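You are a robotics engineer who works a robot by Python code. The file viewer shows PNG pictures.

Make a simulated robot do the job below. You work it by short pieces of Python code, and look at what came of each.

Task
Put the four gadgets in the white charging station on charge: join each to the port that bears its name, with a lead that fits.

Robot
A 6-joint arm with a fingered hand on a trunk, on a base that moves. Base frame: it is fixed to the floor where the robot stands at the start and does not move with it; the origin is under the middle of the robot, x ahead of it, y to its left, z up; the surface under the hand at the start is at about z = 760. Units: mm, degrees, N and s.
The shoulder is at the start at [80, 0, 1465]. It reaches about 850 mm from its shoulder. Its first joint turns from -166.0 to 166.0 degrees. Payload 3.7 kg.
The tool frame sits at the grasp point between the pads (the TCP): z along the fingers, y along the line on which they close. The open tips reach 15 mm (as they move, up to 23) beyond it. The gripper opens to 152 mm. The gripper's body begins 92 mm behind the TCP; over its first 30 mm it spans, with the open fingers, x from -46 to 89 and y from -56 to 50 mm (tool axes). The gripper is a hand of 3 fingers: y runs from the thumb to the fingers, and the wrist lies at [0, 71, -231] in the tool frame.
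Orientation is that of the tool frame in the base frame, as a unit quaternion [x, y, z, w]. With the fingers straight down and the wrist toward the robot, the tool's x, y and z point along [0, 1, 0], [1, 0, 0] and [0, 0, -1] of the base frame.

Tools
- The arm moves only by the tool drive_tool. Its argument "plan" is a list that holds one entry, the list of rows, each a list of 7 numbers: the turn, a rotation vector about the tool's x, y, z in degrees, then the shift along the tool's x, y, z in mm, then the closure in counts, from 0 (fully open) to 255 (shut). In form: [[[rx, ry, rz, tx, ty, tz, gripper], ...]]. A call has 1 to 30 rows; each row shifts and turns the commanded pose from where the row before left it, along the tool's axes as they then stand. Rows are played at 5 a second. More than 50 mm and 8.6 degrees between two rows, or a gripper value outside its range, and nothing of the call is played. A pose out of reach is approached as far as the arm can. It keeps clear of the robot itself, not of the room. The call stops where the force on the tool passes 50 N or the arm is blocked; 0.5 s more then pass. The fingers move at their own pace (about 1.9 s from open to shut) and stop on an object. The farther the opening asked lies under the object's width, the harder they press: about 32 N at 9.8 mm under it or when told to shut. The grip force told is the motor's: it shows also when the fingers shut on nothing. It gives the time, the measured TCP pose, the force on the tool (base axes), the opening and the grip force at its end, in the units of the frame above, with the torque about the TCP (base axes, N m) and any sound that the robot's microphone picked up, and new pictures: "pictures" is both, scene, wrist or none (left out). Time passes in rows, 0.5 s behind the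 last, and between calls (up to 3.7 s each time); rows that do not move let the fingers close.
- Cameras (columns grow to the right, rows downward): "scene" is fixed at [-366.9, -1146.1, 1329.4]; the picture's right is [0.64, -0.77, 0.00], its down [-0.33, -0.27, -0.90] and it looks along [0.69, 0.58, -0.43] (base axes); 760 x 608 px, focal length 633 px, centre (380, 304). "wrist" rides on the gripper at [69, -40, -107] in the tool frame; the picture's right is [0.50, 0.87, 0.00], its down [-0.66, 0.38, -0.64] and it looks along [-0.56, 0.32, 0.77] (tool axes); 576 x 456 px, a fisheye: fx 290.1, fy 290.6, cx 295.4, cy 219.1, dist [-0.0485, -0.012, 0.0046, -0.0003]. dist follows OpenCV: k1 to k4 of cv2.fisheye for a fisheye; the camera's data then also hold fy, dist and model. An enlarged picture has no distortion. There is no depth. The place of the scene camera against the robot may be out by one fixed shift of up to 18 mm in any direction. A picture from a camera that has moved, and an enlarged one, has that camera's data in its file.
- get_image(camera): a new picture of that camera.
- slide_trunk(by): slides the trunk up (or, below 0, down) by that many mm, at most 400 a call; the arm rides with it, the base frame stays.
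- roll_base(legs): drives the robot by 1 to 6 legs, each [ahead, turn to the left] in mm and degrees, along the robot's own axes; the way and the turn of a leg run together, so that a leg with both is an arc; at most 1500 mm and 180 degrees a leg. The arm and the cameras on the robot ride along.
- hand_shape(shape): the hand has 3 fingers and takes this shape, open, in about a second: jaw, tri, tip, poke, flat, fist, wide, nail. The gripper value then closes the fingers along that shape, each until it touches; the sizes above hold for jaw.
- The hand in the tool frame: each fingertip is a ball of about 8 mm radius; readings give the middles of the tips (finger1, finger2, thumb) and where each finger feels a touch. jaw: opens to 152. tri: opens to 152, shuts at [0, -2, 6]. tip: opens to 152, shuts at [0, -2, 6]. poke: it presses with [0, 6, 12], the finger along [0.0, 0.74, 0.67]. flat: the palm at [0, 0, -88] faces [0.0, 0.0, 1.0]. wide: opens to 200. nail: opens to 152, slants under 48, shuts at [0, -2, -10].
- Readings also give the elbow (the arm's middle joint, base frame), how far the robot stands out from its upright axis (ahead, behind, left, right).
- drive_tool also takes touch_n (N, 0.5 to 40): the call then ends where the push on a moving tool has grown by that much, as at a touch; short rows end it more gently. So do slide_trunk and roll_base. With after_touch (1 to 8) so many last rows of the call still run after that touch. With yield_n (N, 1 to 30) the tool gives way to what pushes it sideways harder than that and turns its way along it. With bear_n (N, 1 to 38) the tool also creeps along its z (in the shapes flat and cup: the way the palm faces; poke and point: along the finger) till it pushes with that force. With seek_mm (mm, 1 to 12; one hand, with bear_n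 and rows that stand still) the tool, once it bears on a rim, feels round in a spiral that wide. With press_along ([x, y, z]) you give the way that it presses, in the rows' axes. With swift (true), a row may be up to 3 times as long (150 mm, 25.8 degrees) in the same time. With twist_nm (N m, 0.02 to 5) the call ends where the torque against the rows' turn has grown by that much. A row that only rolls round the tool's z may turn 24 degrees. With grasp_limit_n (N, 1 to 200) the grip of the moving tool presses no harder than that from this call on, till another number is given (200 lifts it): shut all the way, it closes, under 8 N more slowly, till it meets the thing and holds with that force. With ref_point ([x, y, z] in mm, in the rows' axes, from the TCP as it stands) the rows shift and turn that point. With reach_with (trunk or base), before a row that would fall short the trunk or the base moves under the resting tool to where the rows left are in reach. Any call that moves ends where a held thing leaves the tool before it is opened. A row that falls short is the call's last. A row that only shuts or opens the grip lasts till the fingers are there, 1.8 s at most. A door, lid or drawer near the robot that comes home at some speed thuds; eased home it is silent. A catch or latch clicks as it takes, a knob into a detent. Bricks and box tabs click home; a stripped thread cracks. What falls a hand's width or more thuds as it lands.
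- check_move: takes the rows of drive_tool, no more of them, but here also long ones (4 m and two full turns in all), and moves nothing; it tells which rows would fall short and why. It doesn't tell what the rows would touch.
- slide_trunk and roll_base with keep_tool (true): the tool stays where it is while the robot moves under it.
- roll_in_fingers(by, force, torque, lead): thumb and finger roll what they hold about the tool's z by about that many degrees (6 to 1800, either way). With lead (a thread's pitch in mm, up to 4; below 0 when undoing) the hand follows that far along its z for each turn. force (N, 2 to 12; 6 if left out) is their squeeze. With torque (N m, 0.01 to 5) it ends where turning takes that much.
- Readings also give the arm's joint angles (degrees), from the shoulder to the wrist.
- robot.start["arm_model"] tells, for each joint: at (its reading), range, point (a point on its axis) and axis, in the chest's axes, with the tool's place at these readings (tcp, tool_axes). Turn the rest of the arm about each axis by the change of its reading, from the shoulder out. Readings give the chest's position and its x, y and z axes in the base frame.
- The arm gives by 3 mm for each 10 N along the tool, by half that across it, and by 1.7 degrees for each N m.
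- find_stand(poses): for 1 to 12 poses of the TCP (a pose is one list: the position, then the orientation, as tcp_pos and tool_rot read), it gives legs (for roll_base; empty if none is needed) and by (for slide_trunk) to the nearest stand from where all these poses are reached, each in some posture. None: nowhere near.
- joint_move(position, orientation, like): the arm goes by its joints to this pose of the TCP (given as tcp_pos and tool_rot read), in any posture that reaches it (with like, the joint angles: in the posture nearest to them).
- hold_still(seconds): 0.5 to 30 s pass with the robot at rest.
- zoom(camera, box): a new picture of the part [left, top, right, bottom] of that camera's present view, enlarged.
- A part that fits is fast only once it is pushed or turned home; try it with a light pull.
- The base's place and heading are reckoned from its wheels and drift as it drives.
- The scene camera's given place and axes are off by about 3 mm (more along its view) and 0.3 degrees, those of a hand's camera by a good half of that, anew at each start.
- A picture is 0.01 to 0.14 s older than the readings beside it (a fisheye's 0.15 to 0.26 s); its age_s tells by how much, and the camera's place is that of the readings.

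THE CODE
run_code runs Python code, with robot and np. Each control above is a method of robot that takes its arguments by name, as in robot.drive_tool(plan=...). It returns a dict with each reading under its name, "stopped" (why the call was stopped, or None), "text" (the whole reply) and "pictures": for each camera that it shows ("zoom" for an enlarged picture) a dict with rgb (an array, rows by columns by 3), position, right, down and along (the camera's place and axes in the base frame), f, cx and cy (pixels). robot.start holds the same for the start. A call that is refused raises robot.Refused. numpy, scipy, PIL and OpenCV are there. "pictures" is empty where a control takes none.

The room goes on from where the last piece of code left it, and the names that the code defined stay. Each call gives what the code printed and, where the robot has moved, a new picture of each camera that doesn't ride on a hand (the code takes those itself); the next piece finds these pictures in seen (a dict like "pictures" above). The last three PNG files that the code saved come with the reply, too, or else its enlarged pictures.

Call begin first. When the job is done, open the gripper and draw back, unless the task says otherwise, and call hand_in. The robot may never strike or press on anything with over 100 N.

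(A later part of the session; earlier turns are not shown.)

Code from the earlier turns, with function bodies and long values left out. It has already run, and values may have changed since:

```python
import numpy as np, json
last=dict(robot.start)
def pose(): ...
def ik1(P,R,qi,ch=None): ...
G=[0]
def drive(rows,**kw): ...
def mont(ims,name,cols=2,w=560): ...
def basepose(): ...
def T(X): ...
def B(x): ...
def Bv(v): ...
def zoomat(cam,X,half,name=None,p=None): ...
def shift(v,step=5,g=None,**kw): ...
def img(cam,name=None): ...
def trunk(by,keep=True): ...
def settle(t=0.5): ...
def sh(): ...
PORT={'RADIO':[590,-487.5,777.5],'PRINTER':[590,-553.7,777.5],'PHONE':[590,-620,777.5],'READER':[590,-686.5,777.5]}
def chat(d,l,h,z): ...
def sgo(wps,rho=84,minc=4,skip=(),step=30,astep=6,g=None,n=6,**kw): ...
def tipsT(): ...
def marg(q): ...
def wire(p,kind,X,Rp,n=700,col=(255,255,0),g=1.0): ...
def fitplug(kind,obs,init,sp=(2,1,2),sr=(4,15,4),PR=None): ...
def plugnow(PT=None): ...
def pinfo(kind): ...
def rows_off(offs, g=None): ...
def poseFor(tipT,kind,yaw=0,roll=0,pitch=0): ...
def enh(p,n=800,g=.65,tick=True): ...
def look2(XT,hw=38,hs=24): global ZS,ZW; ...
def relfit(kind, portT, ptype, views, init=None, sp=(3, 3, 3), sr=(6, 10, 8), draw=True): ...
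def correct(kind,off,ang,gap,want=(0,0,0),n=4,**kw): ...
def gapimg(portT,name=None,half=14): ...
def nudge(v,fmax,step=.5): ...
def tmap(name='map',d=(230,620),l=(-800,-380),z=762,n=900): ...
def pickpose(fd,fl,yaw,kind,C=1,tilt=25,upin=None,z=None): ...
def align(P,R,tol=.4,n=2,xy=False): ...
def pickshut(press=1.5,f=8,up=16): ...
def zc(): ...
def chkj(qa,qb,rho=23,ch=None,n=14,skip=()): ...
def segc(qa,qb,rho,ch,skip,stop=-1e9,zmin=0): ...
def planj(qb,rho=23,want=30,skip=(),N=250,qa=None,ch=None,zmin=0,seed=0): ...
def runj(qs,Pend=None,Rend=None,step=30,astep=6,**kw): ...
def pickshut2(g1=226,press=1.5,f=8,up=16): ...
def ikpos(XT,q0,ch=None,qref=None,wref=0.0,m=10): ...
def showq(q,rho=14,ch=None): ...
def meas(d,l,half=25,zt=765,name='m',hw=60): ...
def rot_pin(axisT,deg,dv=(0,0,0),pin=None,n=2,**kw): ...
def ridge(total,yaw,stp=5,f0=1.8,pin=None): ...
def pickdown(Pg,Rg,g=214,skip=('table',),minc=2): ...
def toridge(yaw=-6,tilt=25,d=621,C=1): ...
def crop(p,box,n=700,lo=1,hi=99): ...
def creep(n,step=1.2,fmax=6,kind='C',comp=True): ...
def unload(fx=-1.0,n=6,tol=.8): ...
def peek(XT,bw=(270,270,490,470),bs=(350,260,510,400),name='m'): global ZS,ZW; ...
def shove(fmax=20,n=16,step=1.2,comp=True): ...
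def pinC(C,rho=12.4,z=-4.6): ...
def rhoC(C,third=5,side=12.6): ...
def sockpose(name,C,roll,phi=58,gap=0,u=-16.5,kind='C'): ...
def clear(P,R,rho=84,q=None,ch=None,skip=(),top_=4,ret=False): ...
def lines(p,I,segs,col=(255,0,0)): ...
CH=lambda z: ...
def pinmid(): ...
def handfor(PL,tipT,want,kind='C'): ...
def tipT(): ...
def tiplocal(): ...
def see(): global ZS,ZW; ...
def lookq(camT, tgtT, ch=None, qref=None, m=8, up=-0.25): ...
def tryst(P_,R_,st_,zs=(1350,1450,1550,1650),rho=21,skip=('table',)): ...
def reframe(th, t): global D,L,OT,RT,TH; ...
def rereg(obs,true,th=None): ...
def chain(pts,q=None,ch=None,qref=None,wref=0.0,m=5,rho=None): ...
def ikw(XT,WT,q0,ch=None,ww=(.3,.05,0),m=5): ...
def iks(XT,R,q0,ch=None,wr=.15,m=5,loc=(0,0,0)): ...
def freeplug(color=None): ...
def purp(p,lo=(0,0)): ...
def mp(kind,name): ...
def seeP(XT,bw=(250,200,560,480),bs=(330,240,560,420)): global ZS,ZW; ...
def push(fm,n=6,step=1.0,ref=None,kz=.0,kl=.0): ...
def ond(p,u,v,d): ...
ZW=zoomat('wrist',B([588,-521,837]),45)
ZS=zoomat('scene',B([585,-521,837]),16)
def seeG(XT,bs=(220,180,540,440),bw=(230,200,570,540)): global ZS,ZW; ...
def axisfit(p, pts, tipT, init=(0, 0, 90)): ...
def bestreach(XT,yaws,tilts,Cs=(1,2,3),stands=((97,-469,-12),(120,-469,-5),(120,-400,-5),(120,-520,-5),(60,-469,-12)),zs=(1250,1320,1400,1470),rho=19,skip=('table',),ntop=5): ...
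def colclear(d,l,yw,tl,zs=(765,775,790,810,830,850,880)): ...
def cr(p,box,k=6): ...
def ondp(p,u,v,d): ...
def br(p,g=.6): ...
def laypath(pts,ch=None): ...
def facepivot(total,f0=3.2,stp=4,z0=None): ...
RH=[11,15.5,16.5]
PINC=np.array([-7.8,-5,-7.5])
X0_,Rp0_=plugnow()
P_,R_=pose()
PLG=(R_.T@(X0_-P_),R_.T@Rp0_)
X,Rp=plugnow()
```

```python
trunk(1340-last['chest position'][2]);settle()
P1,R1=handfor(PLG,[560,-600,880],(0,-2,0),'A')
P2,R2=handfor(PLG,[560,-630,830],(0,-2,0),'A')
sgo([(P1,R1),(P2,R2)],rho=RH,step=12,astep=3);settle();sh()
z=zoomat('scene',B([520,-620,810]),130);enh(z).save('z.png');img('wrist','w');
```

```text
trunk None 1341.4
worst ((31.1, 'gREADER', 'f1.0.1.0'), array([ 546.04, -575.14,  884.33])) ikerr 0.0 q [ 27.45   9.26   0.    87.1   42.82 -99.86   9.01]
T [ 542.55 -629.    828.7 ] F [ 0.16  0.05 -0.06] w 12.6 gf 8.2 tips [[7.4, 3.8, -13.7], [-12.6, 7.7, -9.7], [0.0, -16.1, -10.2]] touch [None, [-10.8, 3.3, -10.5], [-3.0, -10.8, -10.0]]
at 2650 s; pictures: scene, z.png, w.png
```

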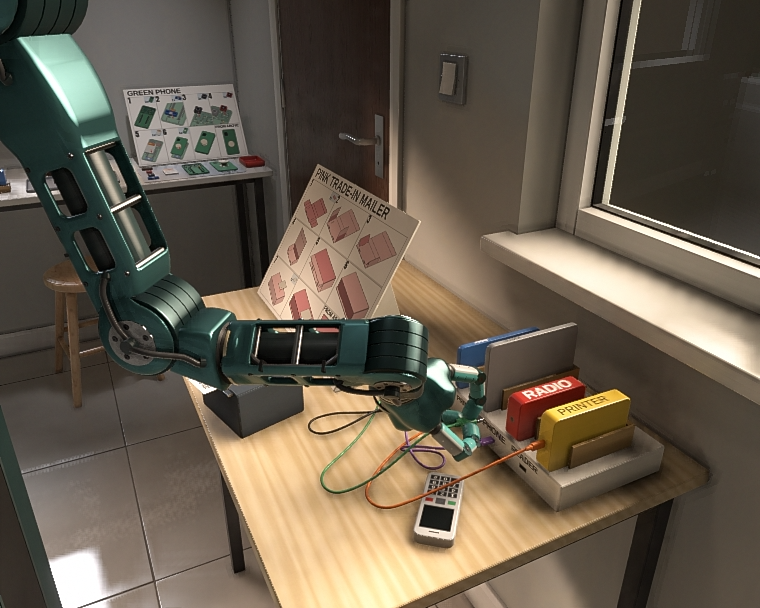

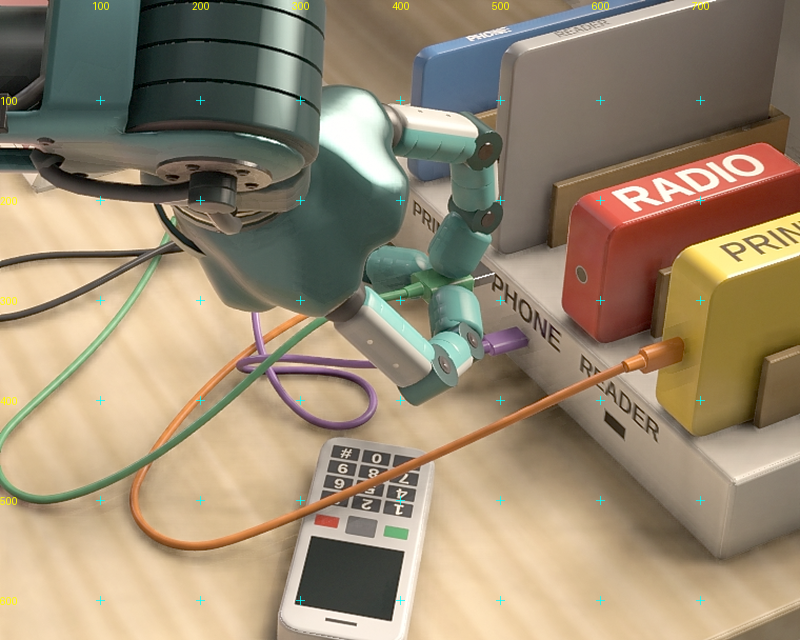

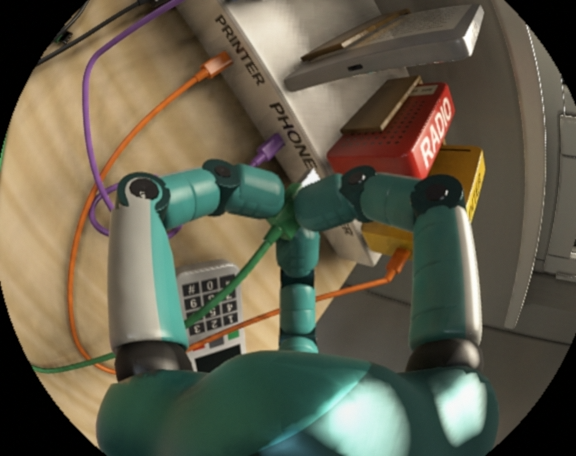

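```python
P3,R3=handfor(PLG,[572,-635,800],(0,-2,0),'A')
P4,R4=handfor(PLG,[572,-665,793],(0,-2,0),'A')
sgo([(P3,R3),(P4,R4)],rho=RH,step=6,astep=3,touch_n=4);settle();sh()
z=zoomat('scene',B([520,-660,810]),110);enh(z).save('z.png');img('wrist','w');
```

```text
worst ((15.8, 'handset', 'f2.1.0.3'), array([ 554.22, -634.79,  799.39])) ikerr 0.0 q [ 30.33  15.91   0.    69.63  41.74 -93.77  -0.49]
T [ 555.11 -665.27  792.8 ] F [ 0.24 -0.16  0.32] w 12.0 gf 8.3 tips [[7.4, 3.8, -13.7], [-12.8, 8.4, -9.8], [0.0, -16.1, -10.2]] touch [[0.0, 2.6, -7.1], [-10.4, 2.5, -10.1], [-2.7, -10.1, -10.0]]
at 2654 s; pictures: scene, z.png, w.png
```

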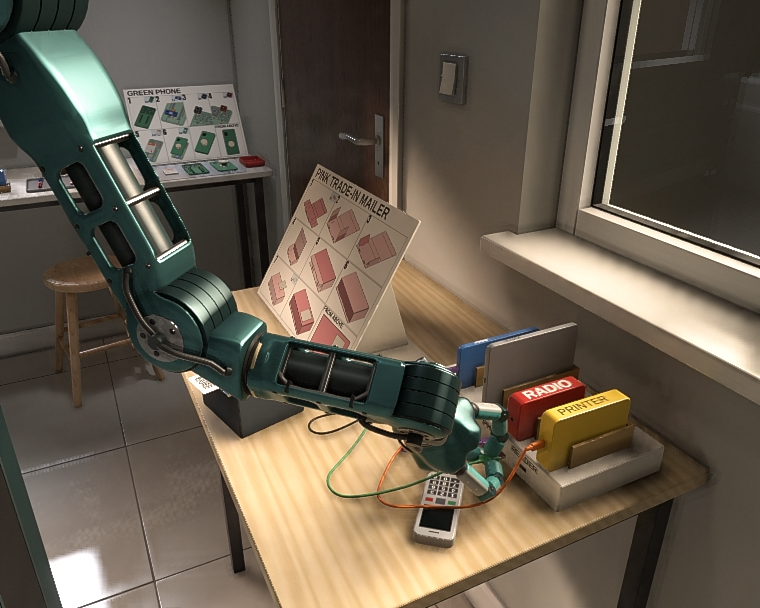

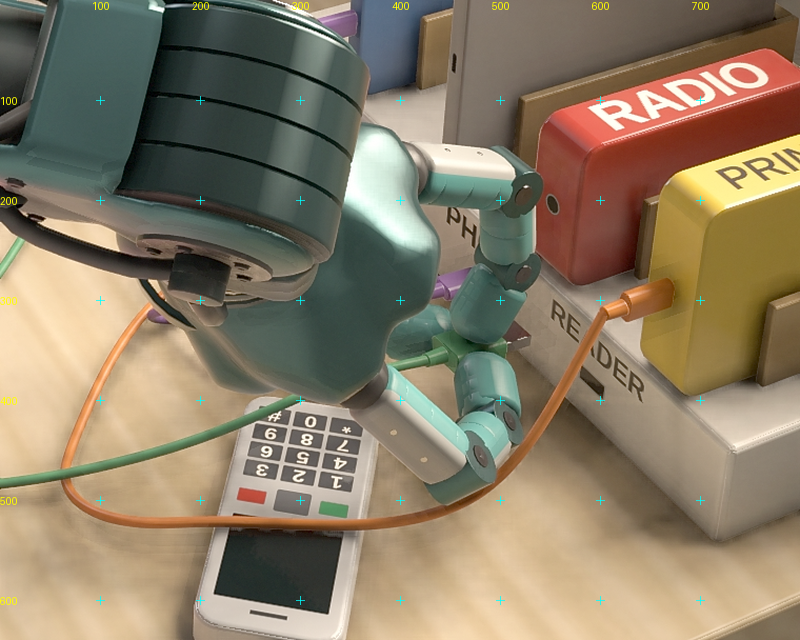

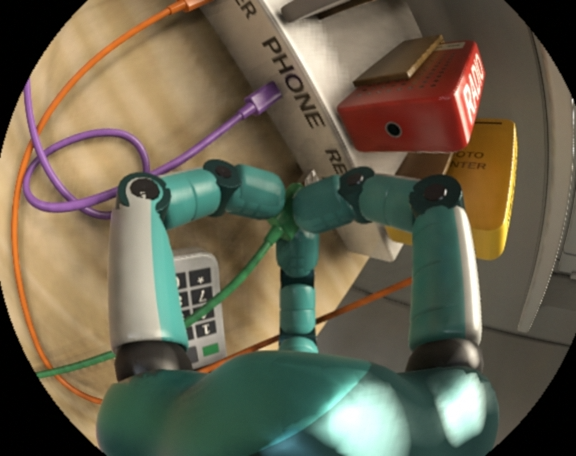

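```python
P5,R5=handfor(PLG,[579,-688,780],(0,-2,0),'A')
sgo([(P5,R5)],rho=RH,step=4,astep=3,touch_n=4);align(P5,R5);sh()
look2([582,-688,779],hw=45,hs=24)
X,Rp=plugnow();mont([wire(ZW,'A',X,Rp,g=.7),wire(ZS,'A',X,Rp,g=.7)],'m',w=700)
```

```text
worst ((6.5, 'handset', 'f3.1.1.0'), array([ 561.22, -687.79,  779.39])) ikerr 0.0 q [ 32.07  20.97   0.    58.84  41.32 -90.63  -5.57]
T [ 562.8 -687.4  779.8] F [ 0.26 -0.22 -0.07] w 12.0 gf 8.2 tips [[5.5, 3.7, -13.7], [-12.8, 8.4, -9.8], [0.0, -16.1, -10.2]] touch [[-0.3, 3.5, -7.3], [-9.6, 3.0, -10.1], [-3.1, -11.1, -9.8]]
at 2658 s; pictures: scene, zw.png, zs.png, m.png
```

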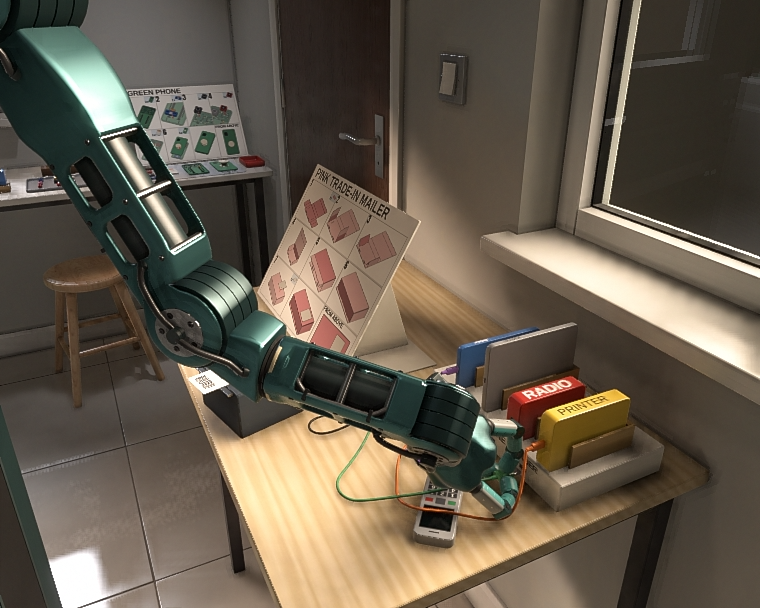

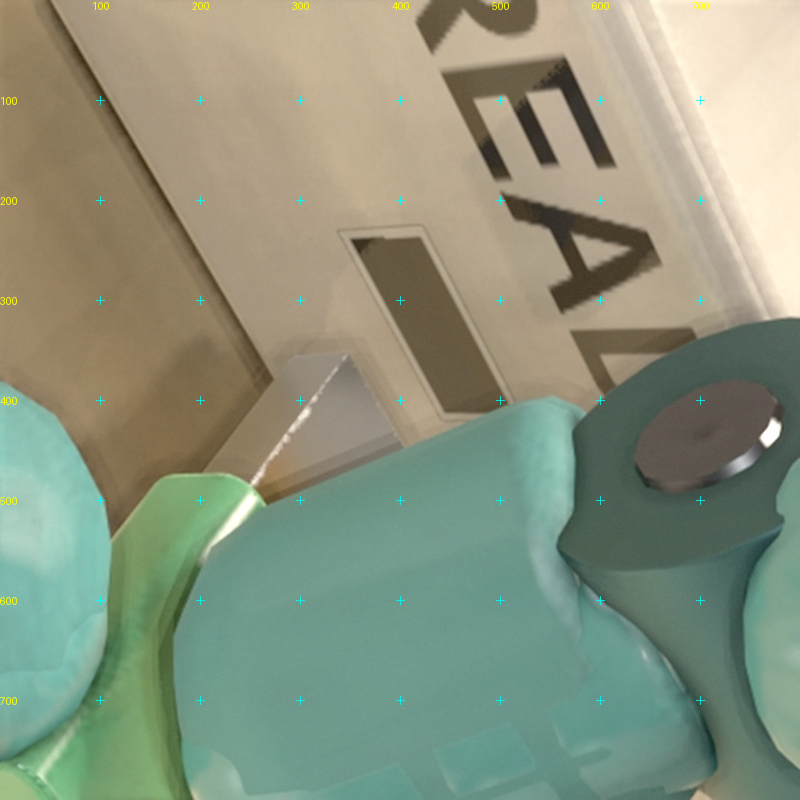

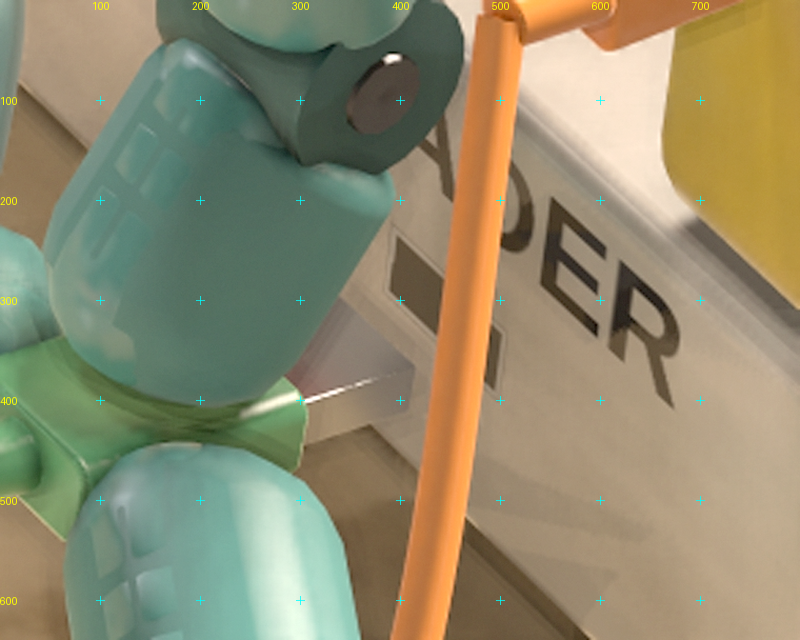

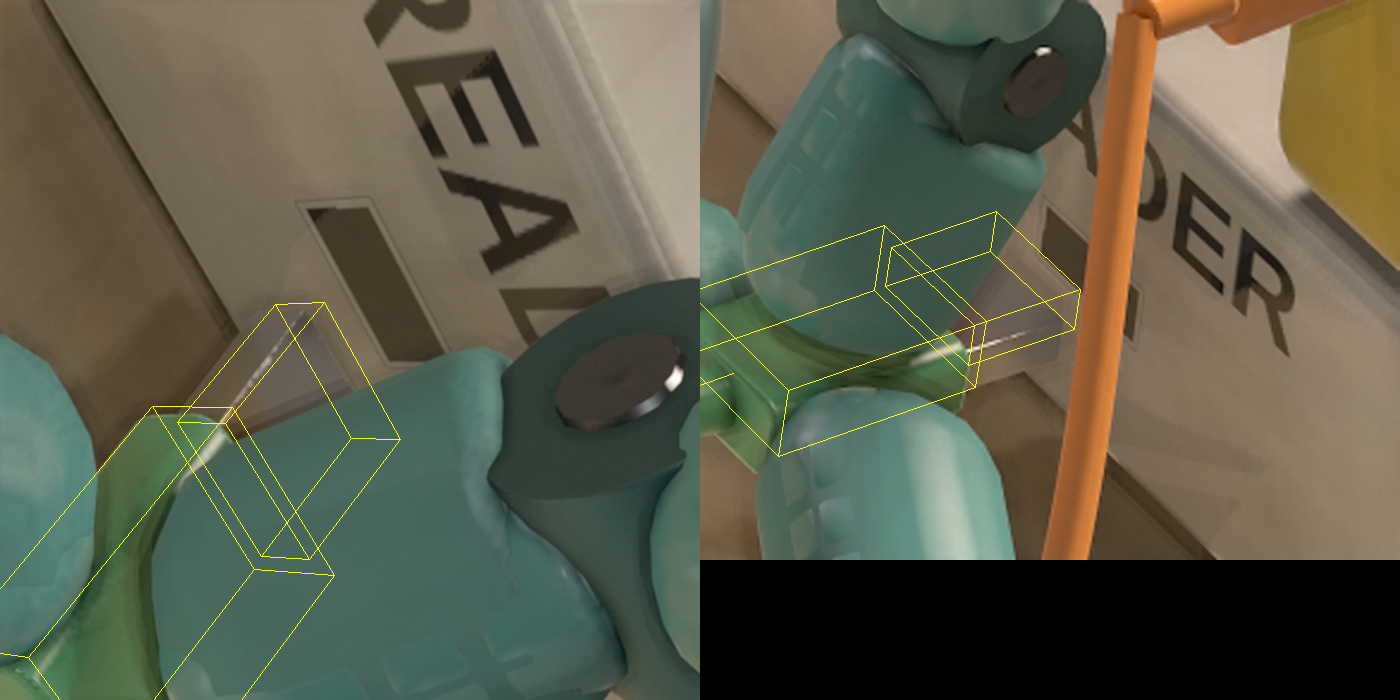

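```python
v=[(ZW,{'tl':(424,226),'bl':(338,231),'br':(441,420)},{'tip_tl':(347,354),'tip_bl':(290,356),'L_tl':(255,482),'L_bl':(205,470)}),
   (ZS,{'tl':(395,228),'bl':(387,290),'br':(497,392),'tr':(504,331)},{'tip_tr':(413,371),'tip_br':(409,414),'tip_tl':(342,297),'L_tr':(305,401),'L_br':(304,444),'br_tr':(85,470),'br_br':(70,540)})]
PL,off,ang=relfit('A',PORT['READER'],'A',v)
```

```text
tip-port [-9.08 -1.27  0.83] yaw,pitch,roll [-0.56 -5.67  0.93] maxres 9.4 camoff [array([ 4.13, -2.42, -4.56]), array([2.25, 0.53, 0.59])]
at 2658 s; pictures: m.png
```

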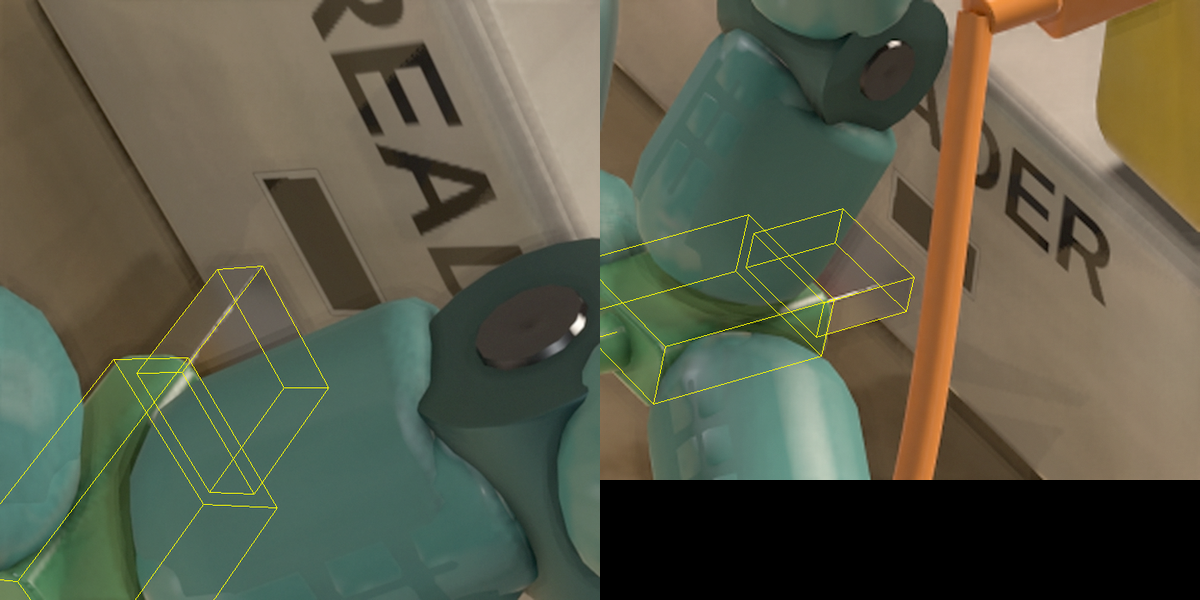

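```python
v=[(ZW,{'tl':(420,237),'bl':(351,239),'br':(445,412)},{'tip_tl':(347,354),'tip_bl':(290,356),'L_tl':(255,482),'L_bl':(205,470)}),
   (ZS,{'tl':(398,234),'bl':(390,288),'br':(495,388),'tr':(501,332)},{'tip_tr':(413,371),'tip_br':(409,414),'tip_tl':(342,297),'L_tr':(305,401),'L_br':(304,444),'br_tr':(85,470),'br_br':(70,540)})]
PL,off,ang=relfit('A',PORT['READER'],'A',v)
```

```text
tip-port [-8.98 -0.92  0.39] yaw,pitch,roll [-0.44 -5.71  0.47] maxres 9.7 camoff [array([ 1.48,  0.13, -1.41]), array([ 1.08, -0.67,  1.9 ])]
at 2658 s; pictures: m.png
```

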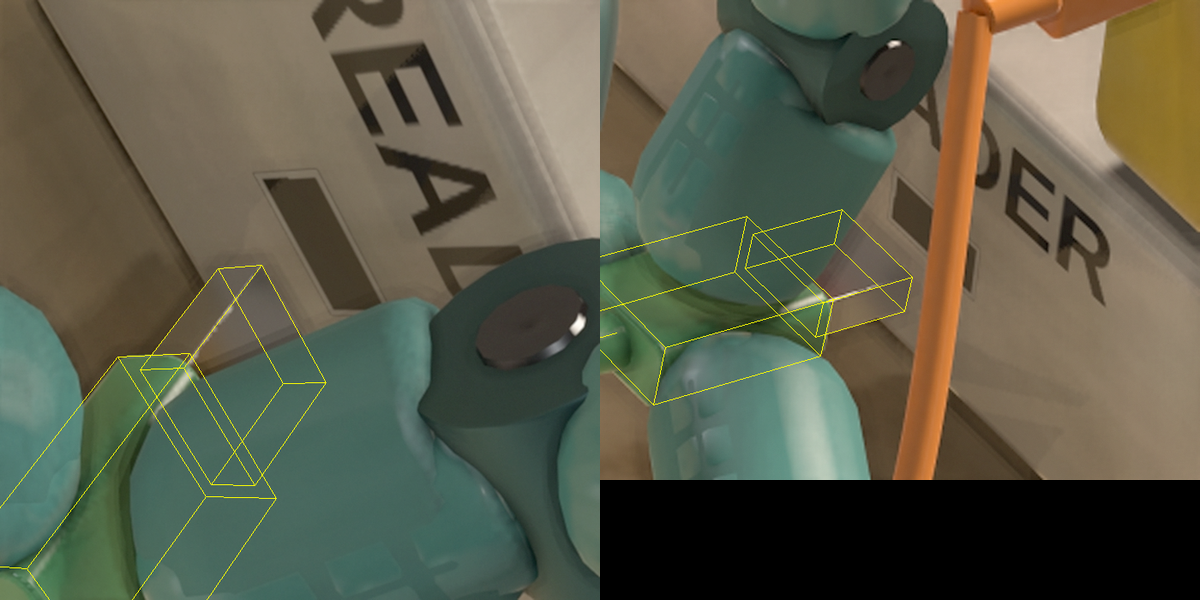

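```python
del v[1][2]['tip_tl']
PL,off,ang=relfit('A',PORT['READER'],'A',v);PLG=PL
correct('A',off,ang,2.5,want=(0,-1,0),touch_n=4);settle();sh()
print(clear(*pose(),RH,np.array(last['joint angles'])))
look2([586,-688,779],hw=36,hs=20)
```

```text
tip-port [-9.15 -0.68  0.51] yaw,pitch,roll [ 0.23 -5.6   1.91] maxres 3.0 camoff [array([ 1.29,  0.27, -1.19]), array([ 1.42, -0.3 ,  1.5 ])]
T [ 569.57 -685.42  778.3 ] F [0.32 0.06 0.06] w 12.0 gf 8.4 tips [[5.5, 3.7, -13.7], [-12.8, 8.4, -9.8], [0.0, -16.1, -10.2]] touch [None, [-9.5, 2.8, -10.5], [-3.4, -10.3, -10.0]]
[(2.5, 'table', 'f3.0.1.0'), (7.2, 'handset', 'f3.2.0.3'), (9.5, 'station', 'f1.0.0.7'), (15.0, 'gRADIO', 'f1.0.1.0')]
at 2660 s; pictures: scene, m.png, zw.png, zs.png
```

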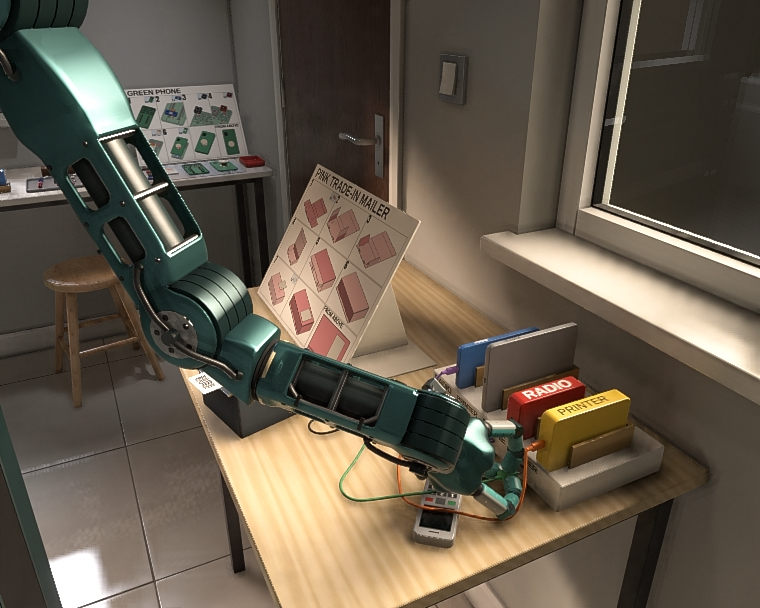

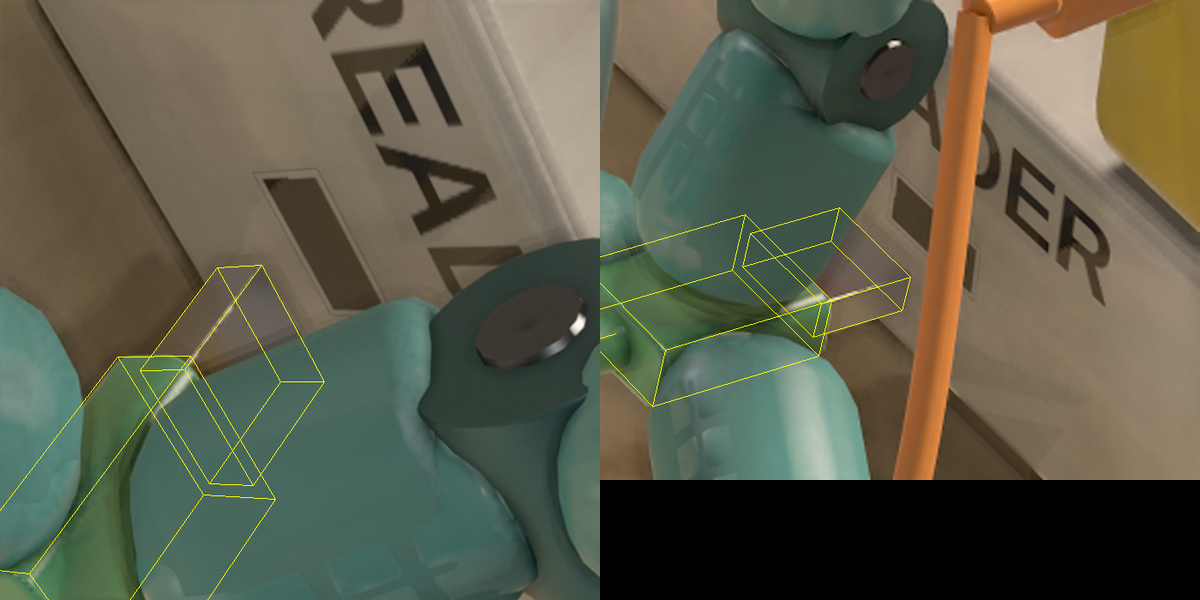

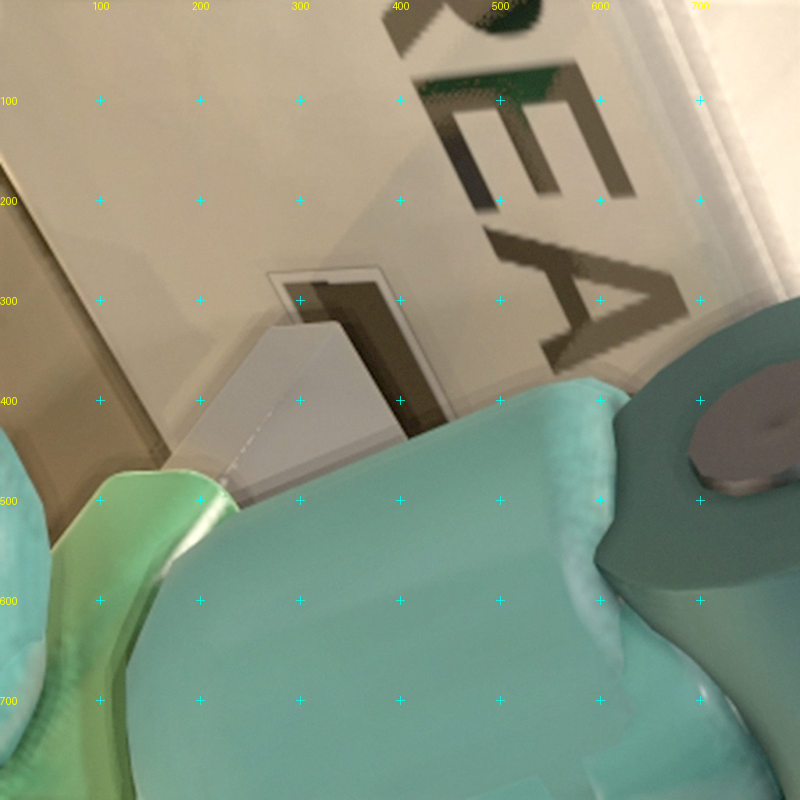

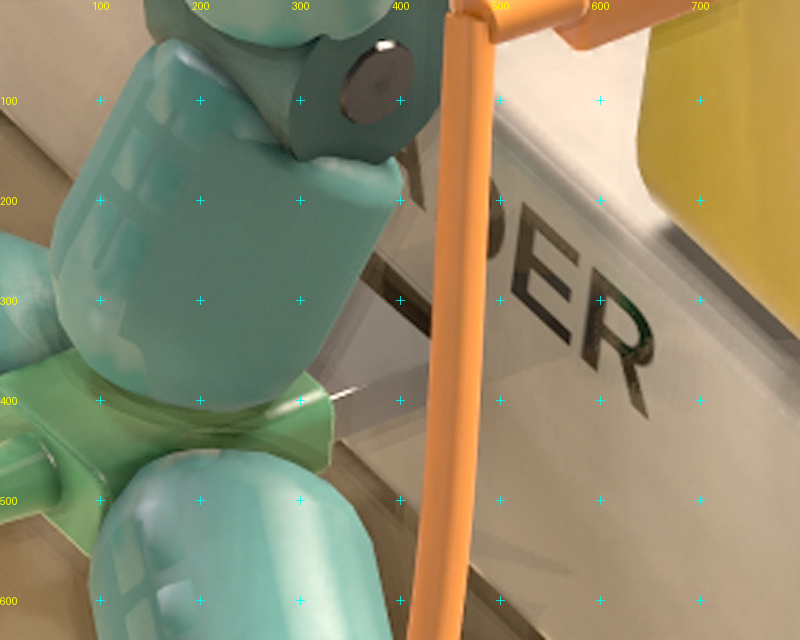

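```python
h=creep(9,step=1.2,fmax=5,kind='A')
look2([586,-688,779],hw=36,hs=20)
```

```text
[ 588.21 -687.61  777.55] F [-0.09  0.27  0.13] w 12.0 gf 8.0 [None, [-9.7, 2.8, -10.1], [-2.7, -11.2, -10.2]] None
[ 589.68 -686.23  776.95] F [ 0.1  -0.13  0.09] w 12.0 gf 8.4 [None, [-10.6, 3.1, -10.0], [-2.4, -11.1, -10.3]] None
[ 590.82 -685.94  778.05] F [-0.28  0.46  0.09] w 12.0 gf 8.2 [None, [-9.5, 3.3, -9.9], [-3.3, -10.8, -10.1]] None
[ 590.65 -687.99  778.35] F [-1.4   0.48  0.  ] w 12.0 gf 7.4 [None, [-9.6, 2.6, -10.0], [-3.4, -10.7, -9.7]] None
[ 592.66 -686.49  777.65] F [-2.49  0.27 -0.07] w 12.0 gf 8.0 [None, [-9.4, 2.7, -9.3], [-2.2, -11.2, -9.9]] None
[ 593.07 -686.21  777.65] F [-2.86 -0.25 -0.04] w 12.0 gf 7.6 [None, [-9.6, 2.9, -9.8], [-2.9, -10.8, -10.1]] None
[ 594.4  -686.37  779.43] F [-4.34 -0.13 -0.29] w 12.3 gf 7.9 [[0.1, 1.5, -7.6], [-9.4, 3.1, -10.2], [-3.2, -10.7, -9.8]] None
[ 594.82 -686.45  779.13] F [-4.74 -0.25  0.09] w 12.4 gf 8.2 [[-0.8, 1.0, -8.4], [-10.1, 2.2, -10.1], [-3.4, -10.8, -10.3]] None
[ 596.33 -687.25  779.16] F [-3.53  0.45 -0.17] w 12.4 gf 7.5 [[-0.3, 0.4, -7.7], [-10.3, 3.0, -9.6], [-3.7, -10.1, -10.3]] None
at 2673 s; pictures: scene, zw.png, zs.png
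```

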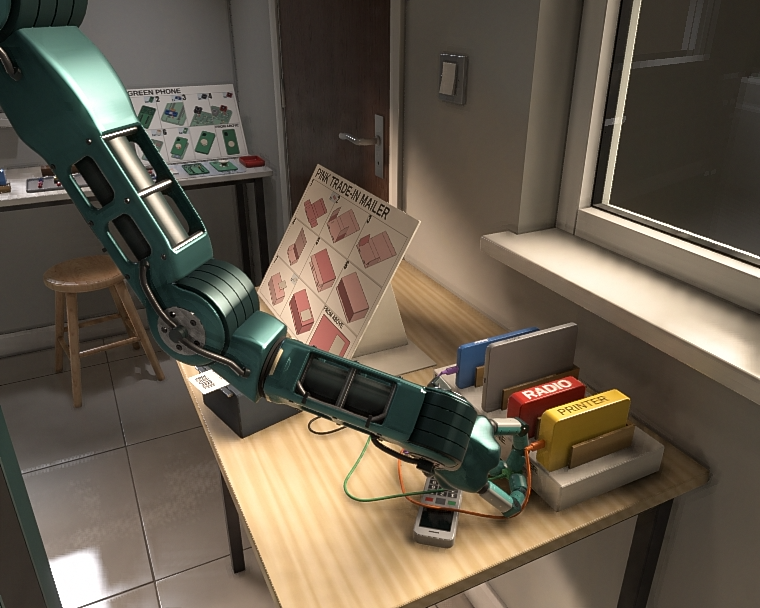

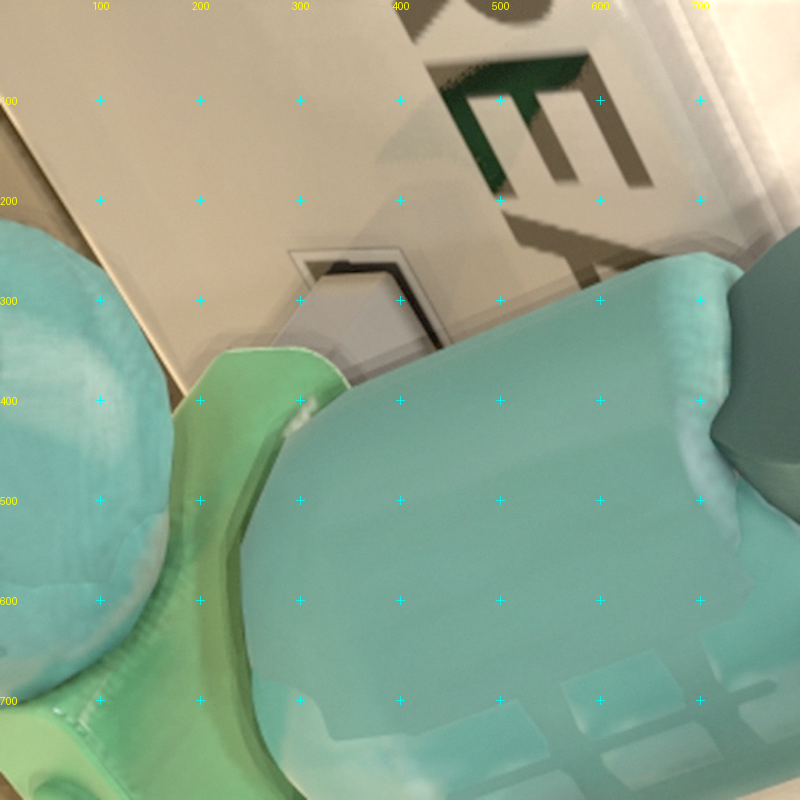

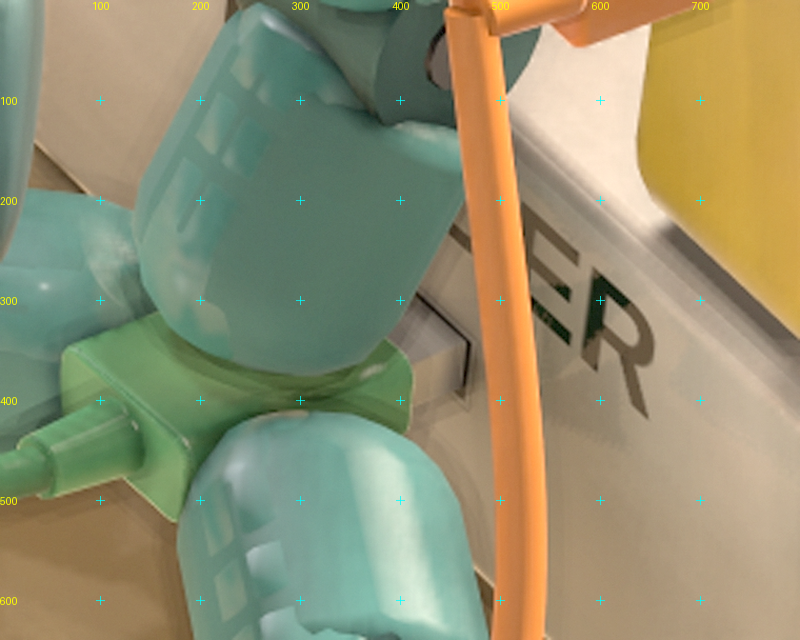

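```python
print(clear(*pose(),[6.5,15.5,16.5],np.array(last['joint angles'])))
h=creep(5,step=1.0,fmax=7,kind='A')
print(clear(*pose(),[6.5,15.5,16.5],np.array(last['joint angles'])))
look2([586,-688,782],hw=50,hs=24)
```

```text
[(3.1, 'station', 'f1.0.0.7'), (3.7, 'table', 'f3.0.1.0'), (10.8, 'handset', 'f3.2.0.3'), (12.5, 'gRADIO', 'f1.0.1.0')]
[ 596.46 -686.55  777.66] F [-5.11  0.12 -0.3 ] w 12.6 gf 8.2 [[-0.5, -0.5, -7.3], [-9.5, 2.7, -10.7], [-2.1, -10.6, -10.1]] None
[ 597.17 -685.83  777.27] F [-6.47 -0.21 -0.48] w 12.7 gf 7.8 [[1.0, 0.4, -7.5], [-10.2, 4.0, -10.0], [-3.1, -10.8, -10.5]] None
[ 597.47 -685.74  777.12] F [-7.32 -0.15 -0.31] w 12.7 gf 7.8 [[0.0, 0.5, -8.6], [-9.6, 2.6, -10.2], [-2.9, -10.9, -10.8]] None
[(1.7, 'station', 'f1.0.0.7'), (1.7, 'table', 'f3.0.1.0'), (10.6, 'gRADIO', 'f1.0.1.0'), (11.1, 'handset', 'f3.2.0.3')]
at 2676 s; pictures: scene, zw.png, zs.png
```

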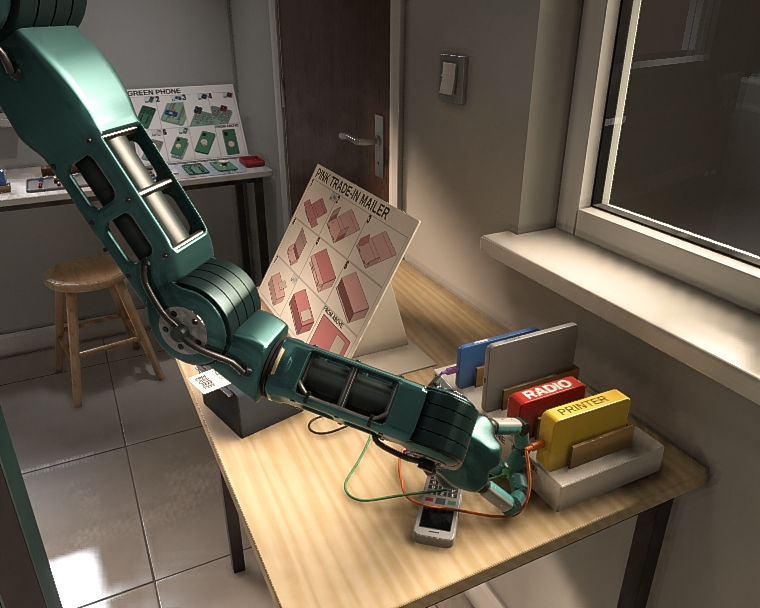

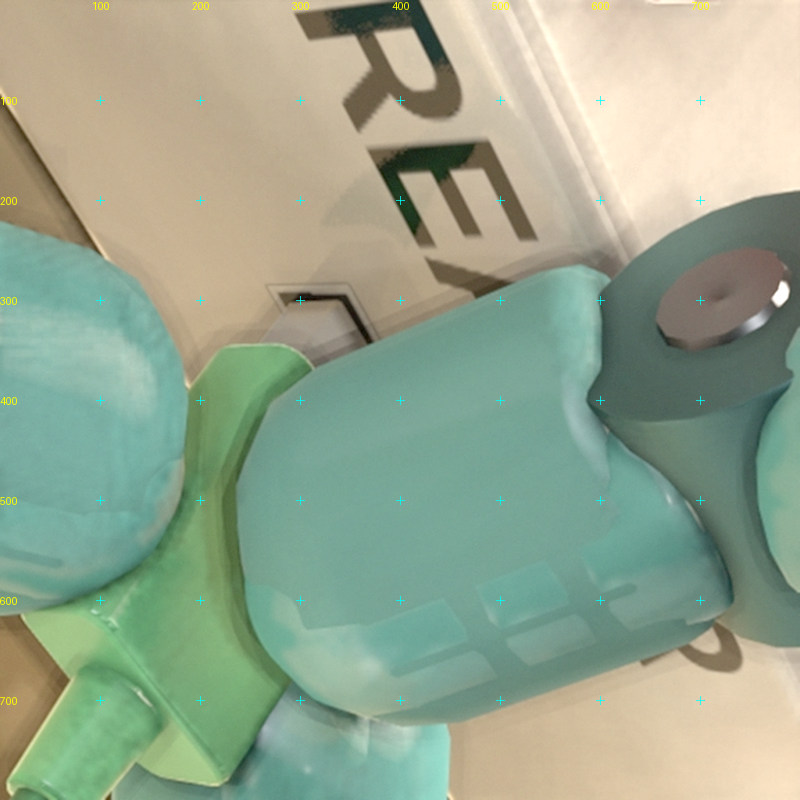

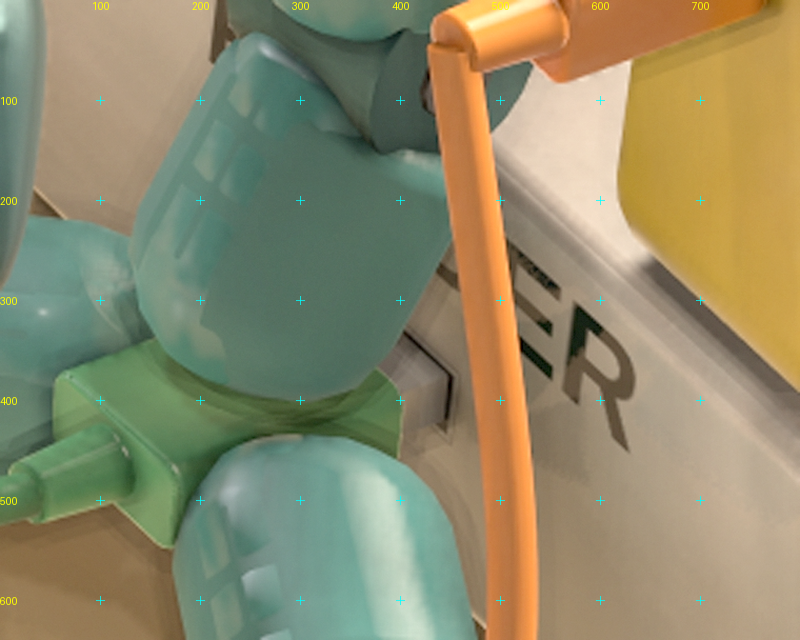

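```python
unload(-1.0)
P,R=pose();q=np.array(last['joint angles'])
for rho in ([6.5,15.5,16.5],[12,15.5,16.5],15,16.5,17,18,19.5):
    print(rho,clear(P,R,rho,q)[:2],clear(P-3*D,R,rho,q)[:2])
print(tipsT());pinfo('A')
```

```text
[ 579.17 -685.98  777.6 ] F [-5.9   0.39 -0.25] w 12.7 gf 8.7 [array([ 572.37, -685.79,  781.84]), array([ 566.84, -693.75,  777.47]), array([ 565.82, -678.34,  776.95])] None [] []
[ 578.95 -686.01  777.8 ] F [-4.61  0.35 -0.25] w 12.6 gf 8.1 [array([ 572.76, -685.88,  782.39]), array([ 567.22, -693.98,  777.99]), array([ 565.15, -678.28,  776.52])] None [] []
[ 577.59 -685.97  778.8 ] F [-1.91 -0.74 -0.37] w 12.2 gf 7.9 [None, array([ 565.69, -694.09,  779.04]), array([ 564.27, -678.82,  778.33])] None [] []
[ 577.37 -686.    778.8 ] F [-0.8  -0.78 -0.21] w 12.3 gf 8.6 [None, array([ 566.45, -694.39,  778.74]), array([ 564.12, -678.44,  777.26])] None [] []
[6.5, 15.5, 16.5] [(2.9, 'table', 'f3.0.1.0'), (3.8, 'station', 'f1.0.0.7')] [(2.9, 'table', 'f3.0.1.0'), (6.7, 'station', 'f1.0.1.0')]
[12, 15.5, 16.5] [(2.1, 'station', 'f1.0.0.7'), (2.9, 'table', 'f3.0.1.0')] [(2.9, 'table', 'f3.0.1.0'), (4.8, 'station', 'f1.0.0.7')]
15 [(1.3, 'station', 'f1.0.0.3'), (3.5, 'table', 'f3.0.1.0')] [(3.5, 'table', 'f3.0.1.0'), (4.2, 'station', 'f1.0.0.3')]
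16.5 [(0.6, 'station', 'f1.0.0.3'), (2.9, 'table', 'f3.0.1.0')] [(2.9, 'table', 'f3.0.1.0'), (3.5, 'station', 'f1.0.0.3')]
17 [(0.4, 'station', 'f1.0.0.3'), (2.7, 'table', 'f3.0.1.0')] [(2.7, 'table', 'f3.0.1.0'), (3.3, 'station', 'f1.0.0.3')]
18 [(0.1, 'station', 'f1.0.0.3'), (2.3, 'table', 'f3.0.1.0')] [(2.3, 'table', 'f3.0.1.0'), (3.0, 'station', 'f1.0.0.3')]
19.5 [(-0.1, 'station', 'f1.0.0.3'), (1.7, 'table', 'f3.0.1.0')] [(1.7, 'table', 'f3.0.1.0'), (2.6, 'station', 'f1.0.0.3')]
[[ 569.41 -685.88  792.24]
 [ 565.89 -700.08  779.41]
 [ 563.9  -672.56  777.73]]
tip [ 595.5  -685.89  778.44] yaw,pitch,roll [-0.12 -1.08 -0.19]
at 2681 s; pictures: scene
```

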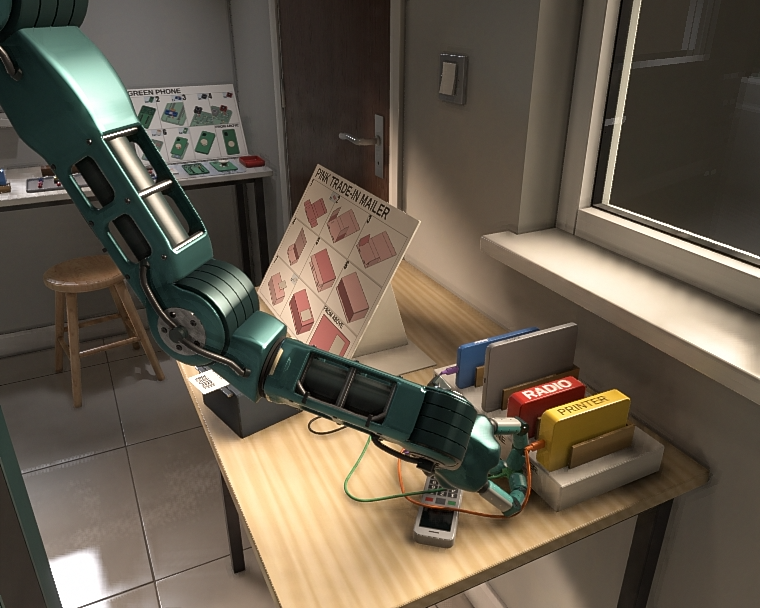

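```python
P,R=pose();t=(R.T@Bv([-1,0,0]))
G[0]=224
drive([[0,0,0,0,0,0,224],[0,0,0,*(t*1).tolist(),224],[0,0,0,*(t*2).tolist(),224]]+[[0,0,0,*(t*2.5).tolist(),224]]*4);settle();sh()
look2([575,-688,779],hw=55,hs=26)
```

```text
T [ 565.55 -686.12  777.6 ] F [-0.09  0.17  0.69] w 18.9 gf 0.0 tips [[14.6, 8.8, -9.7], [-14.6, 9.1, -10.4], [-0.3, -18.0, -10.0]] touch None
at 2684 s; pictures: scene, zw.png, zs.png
```

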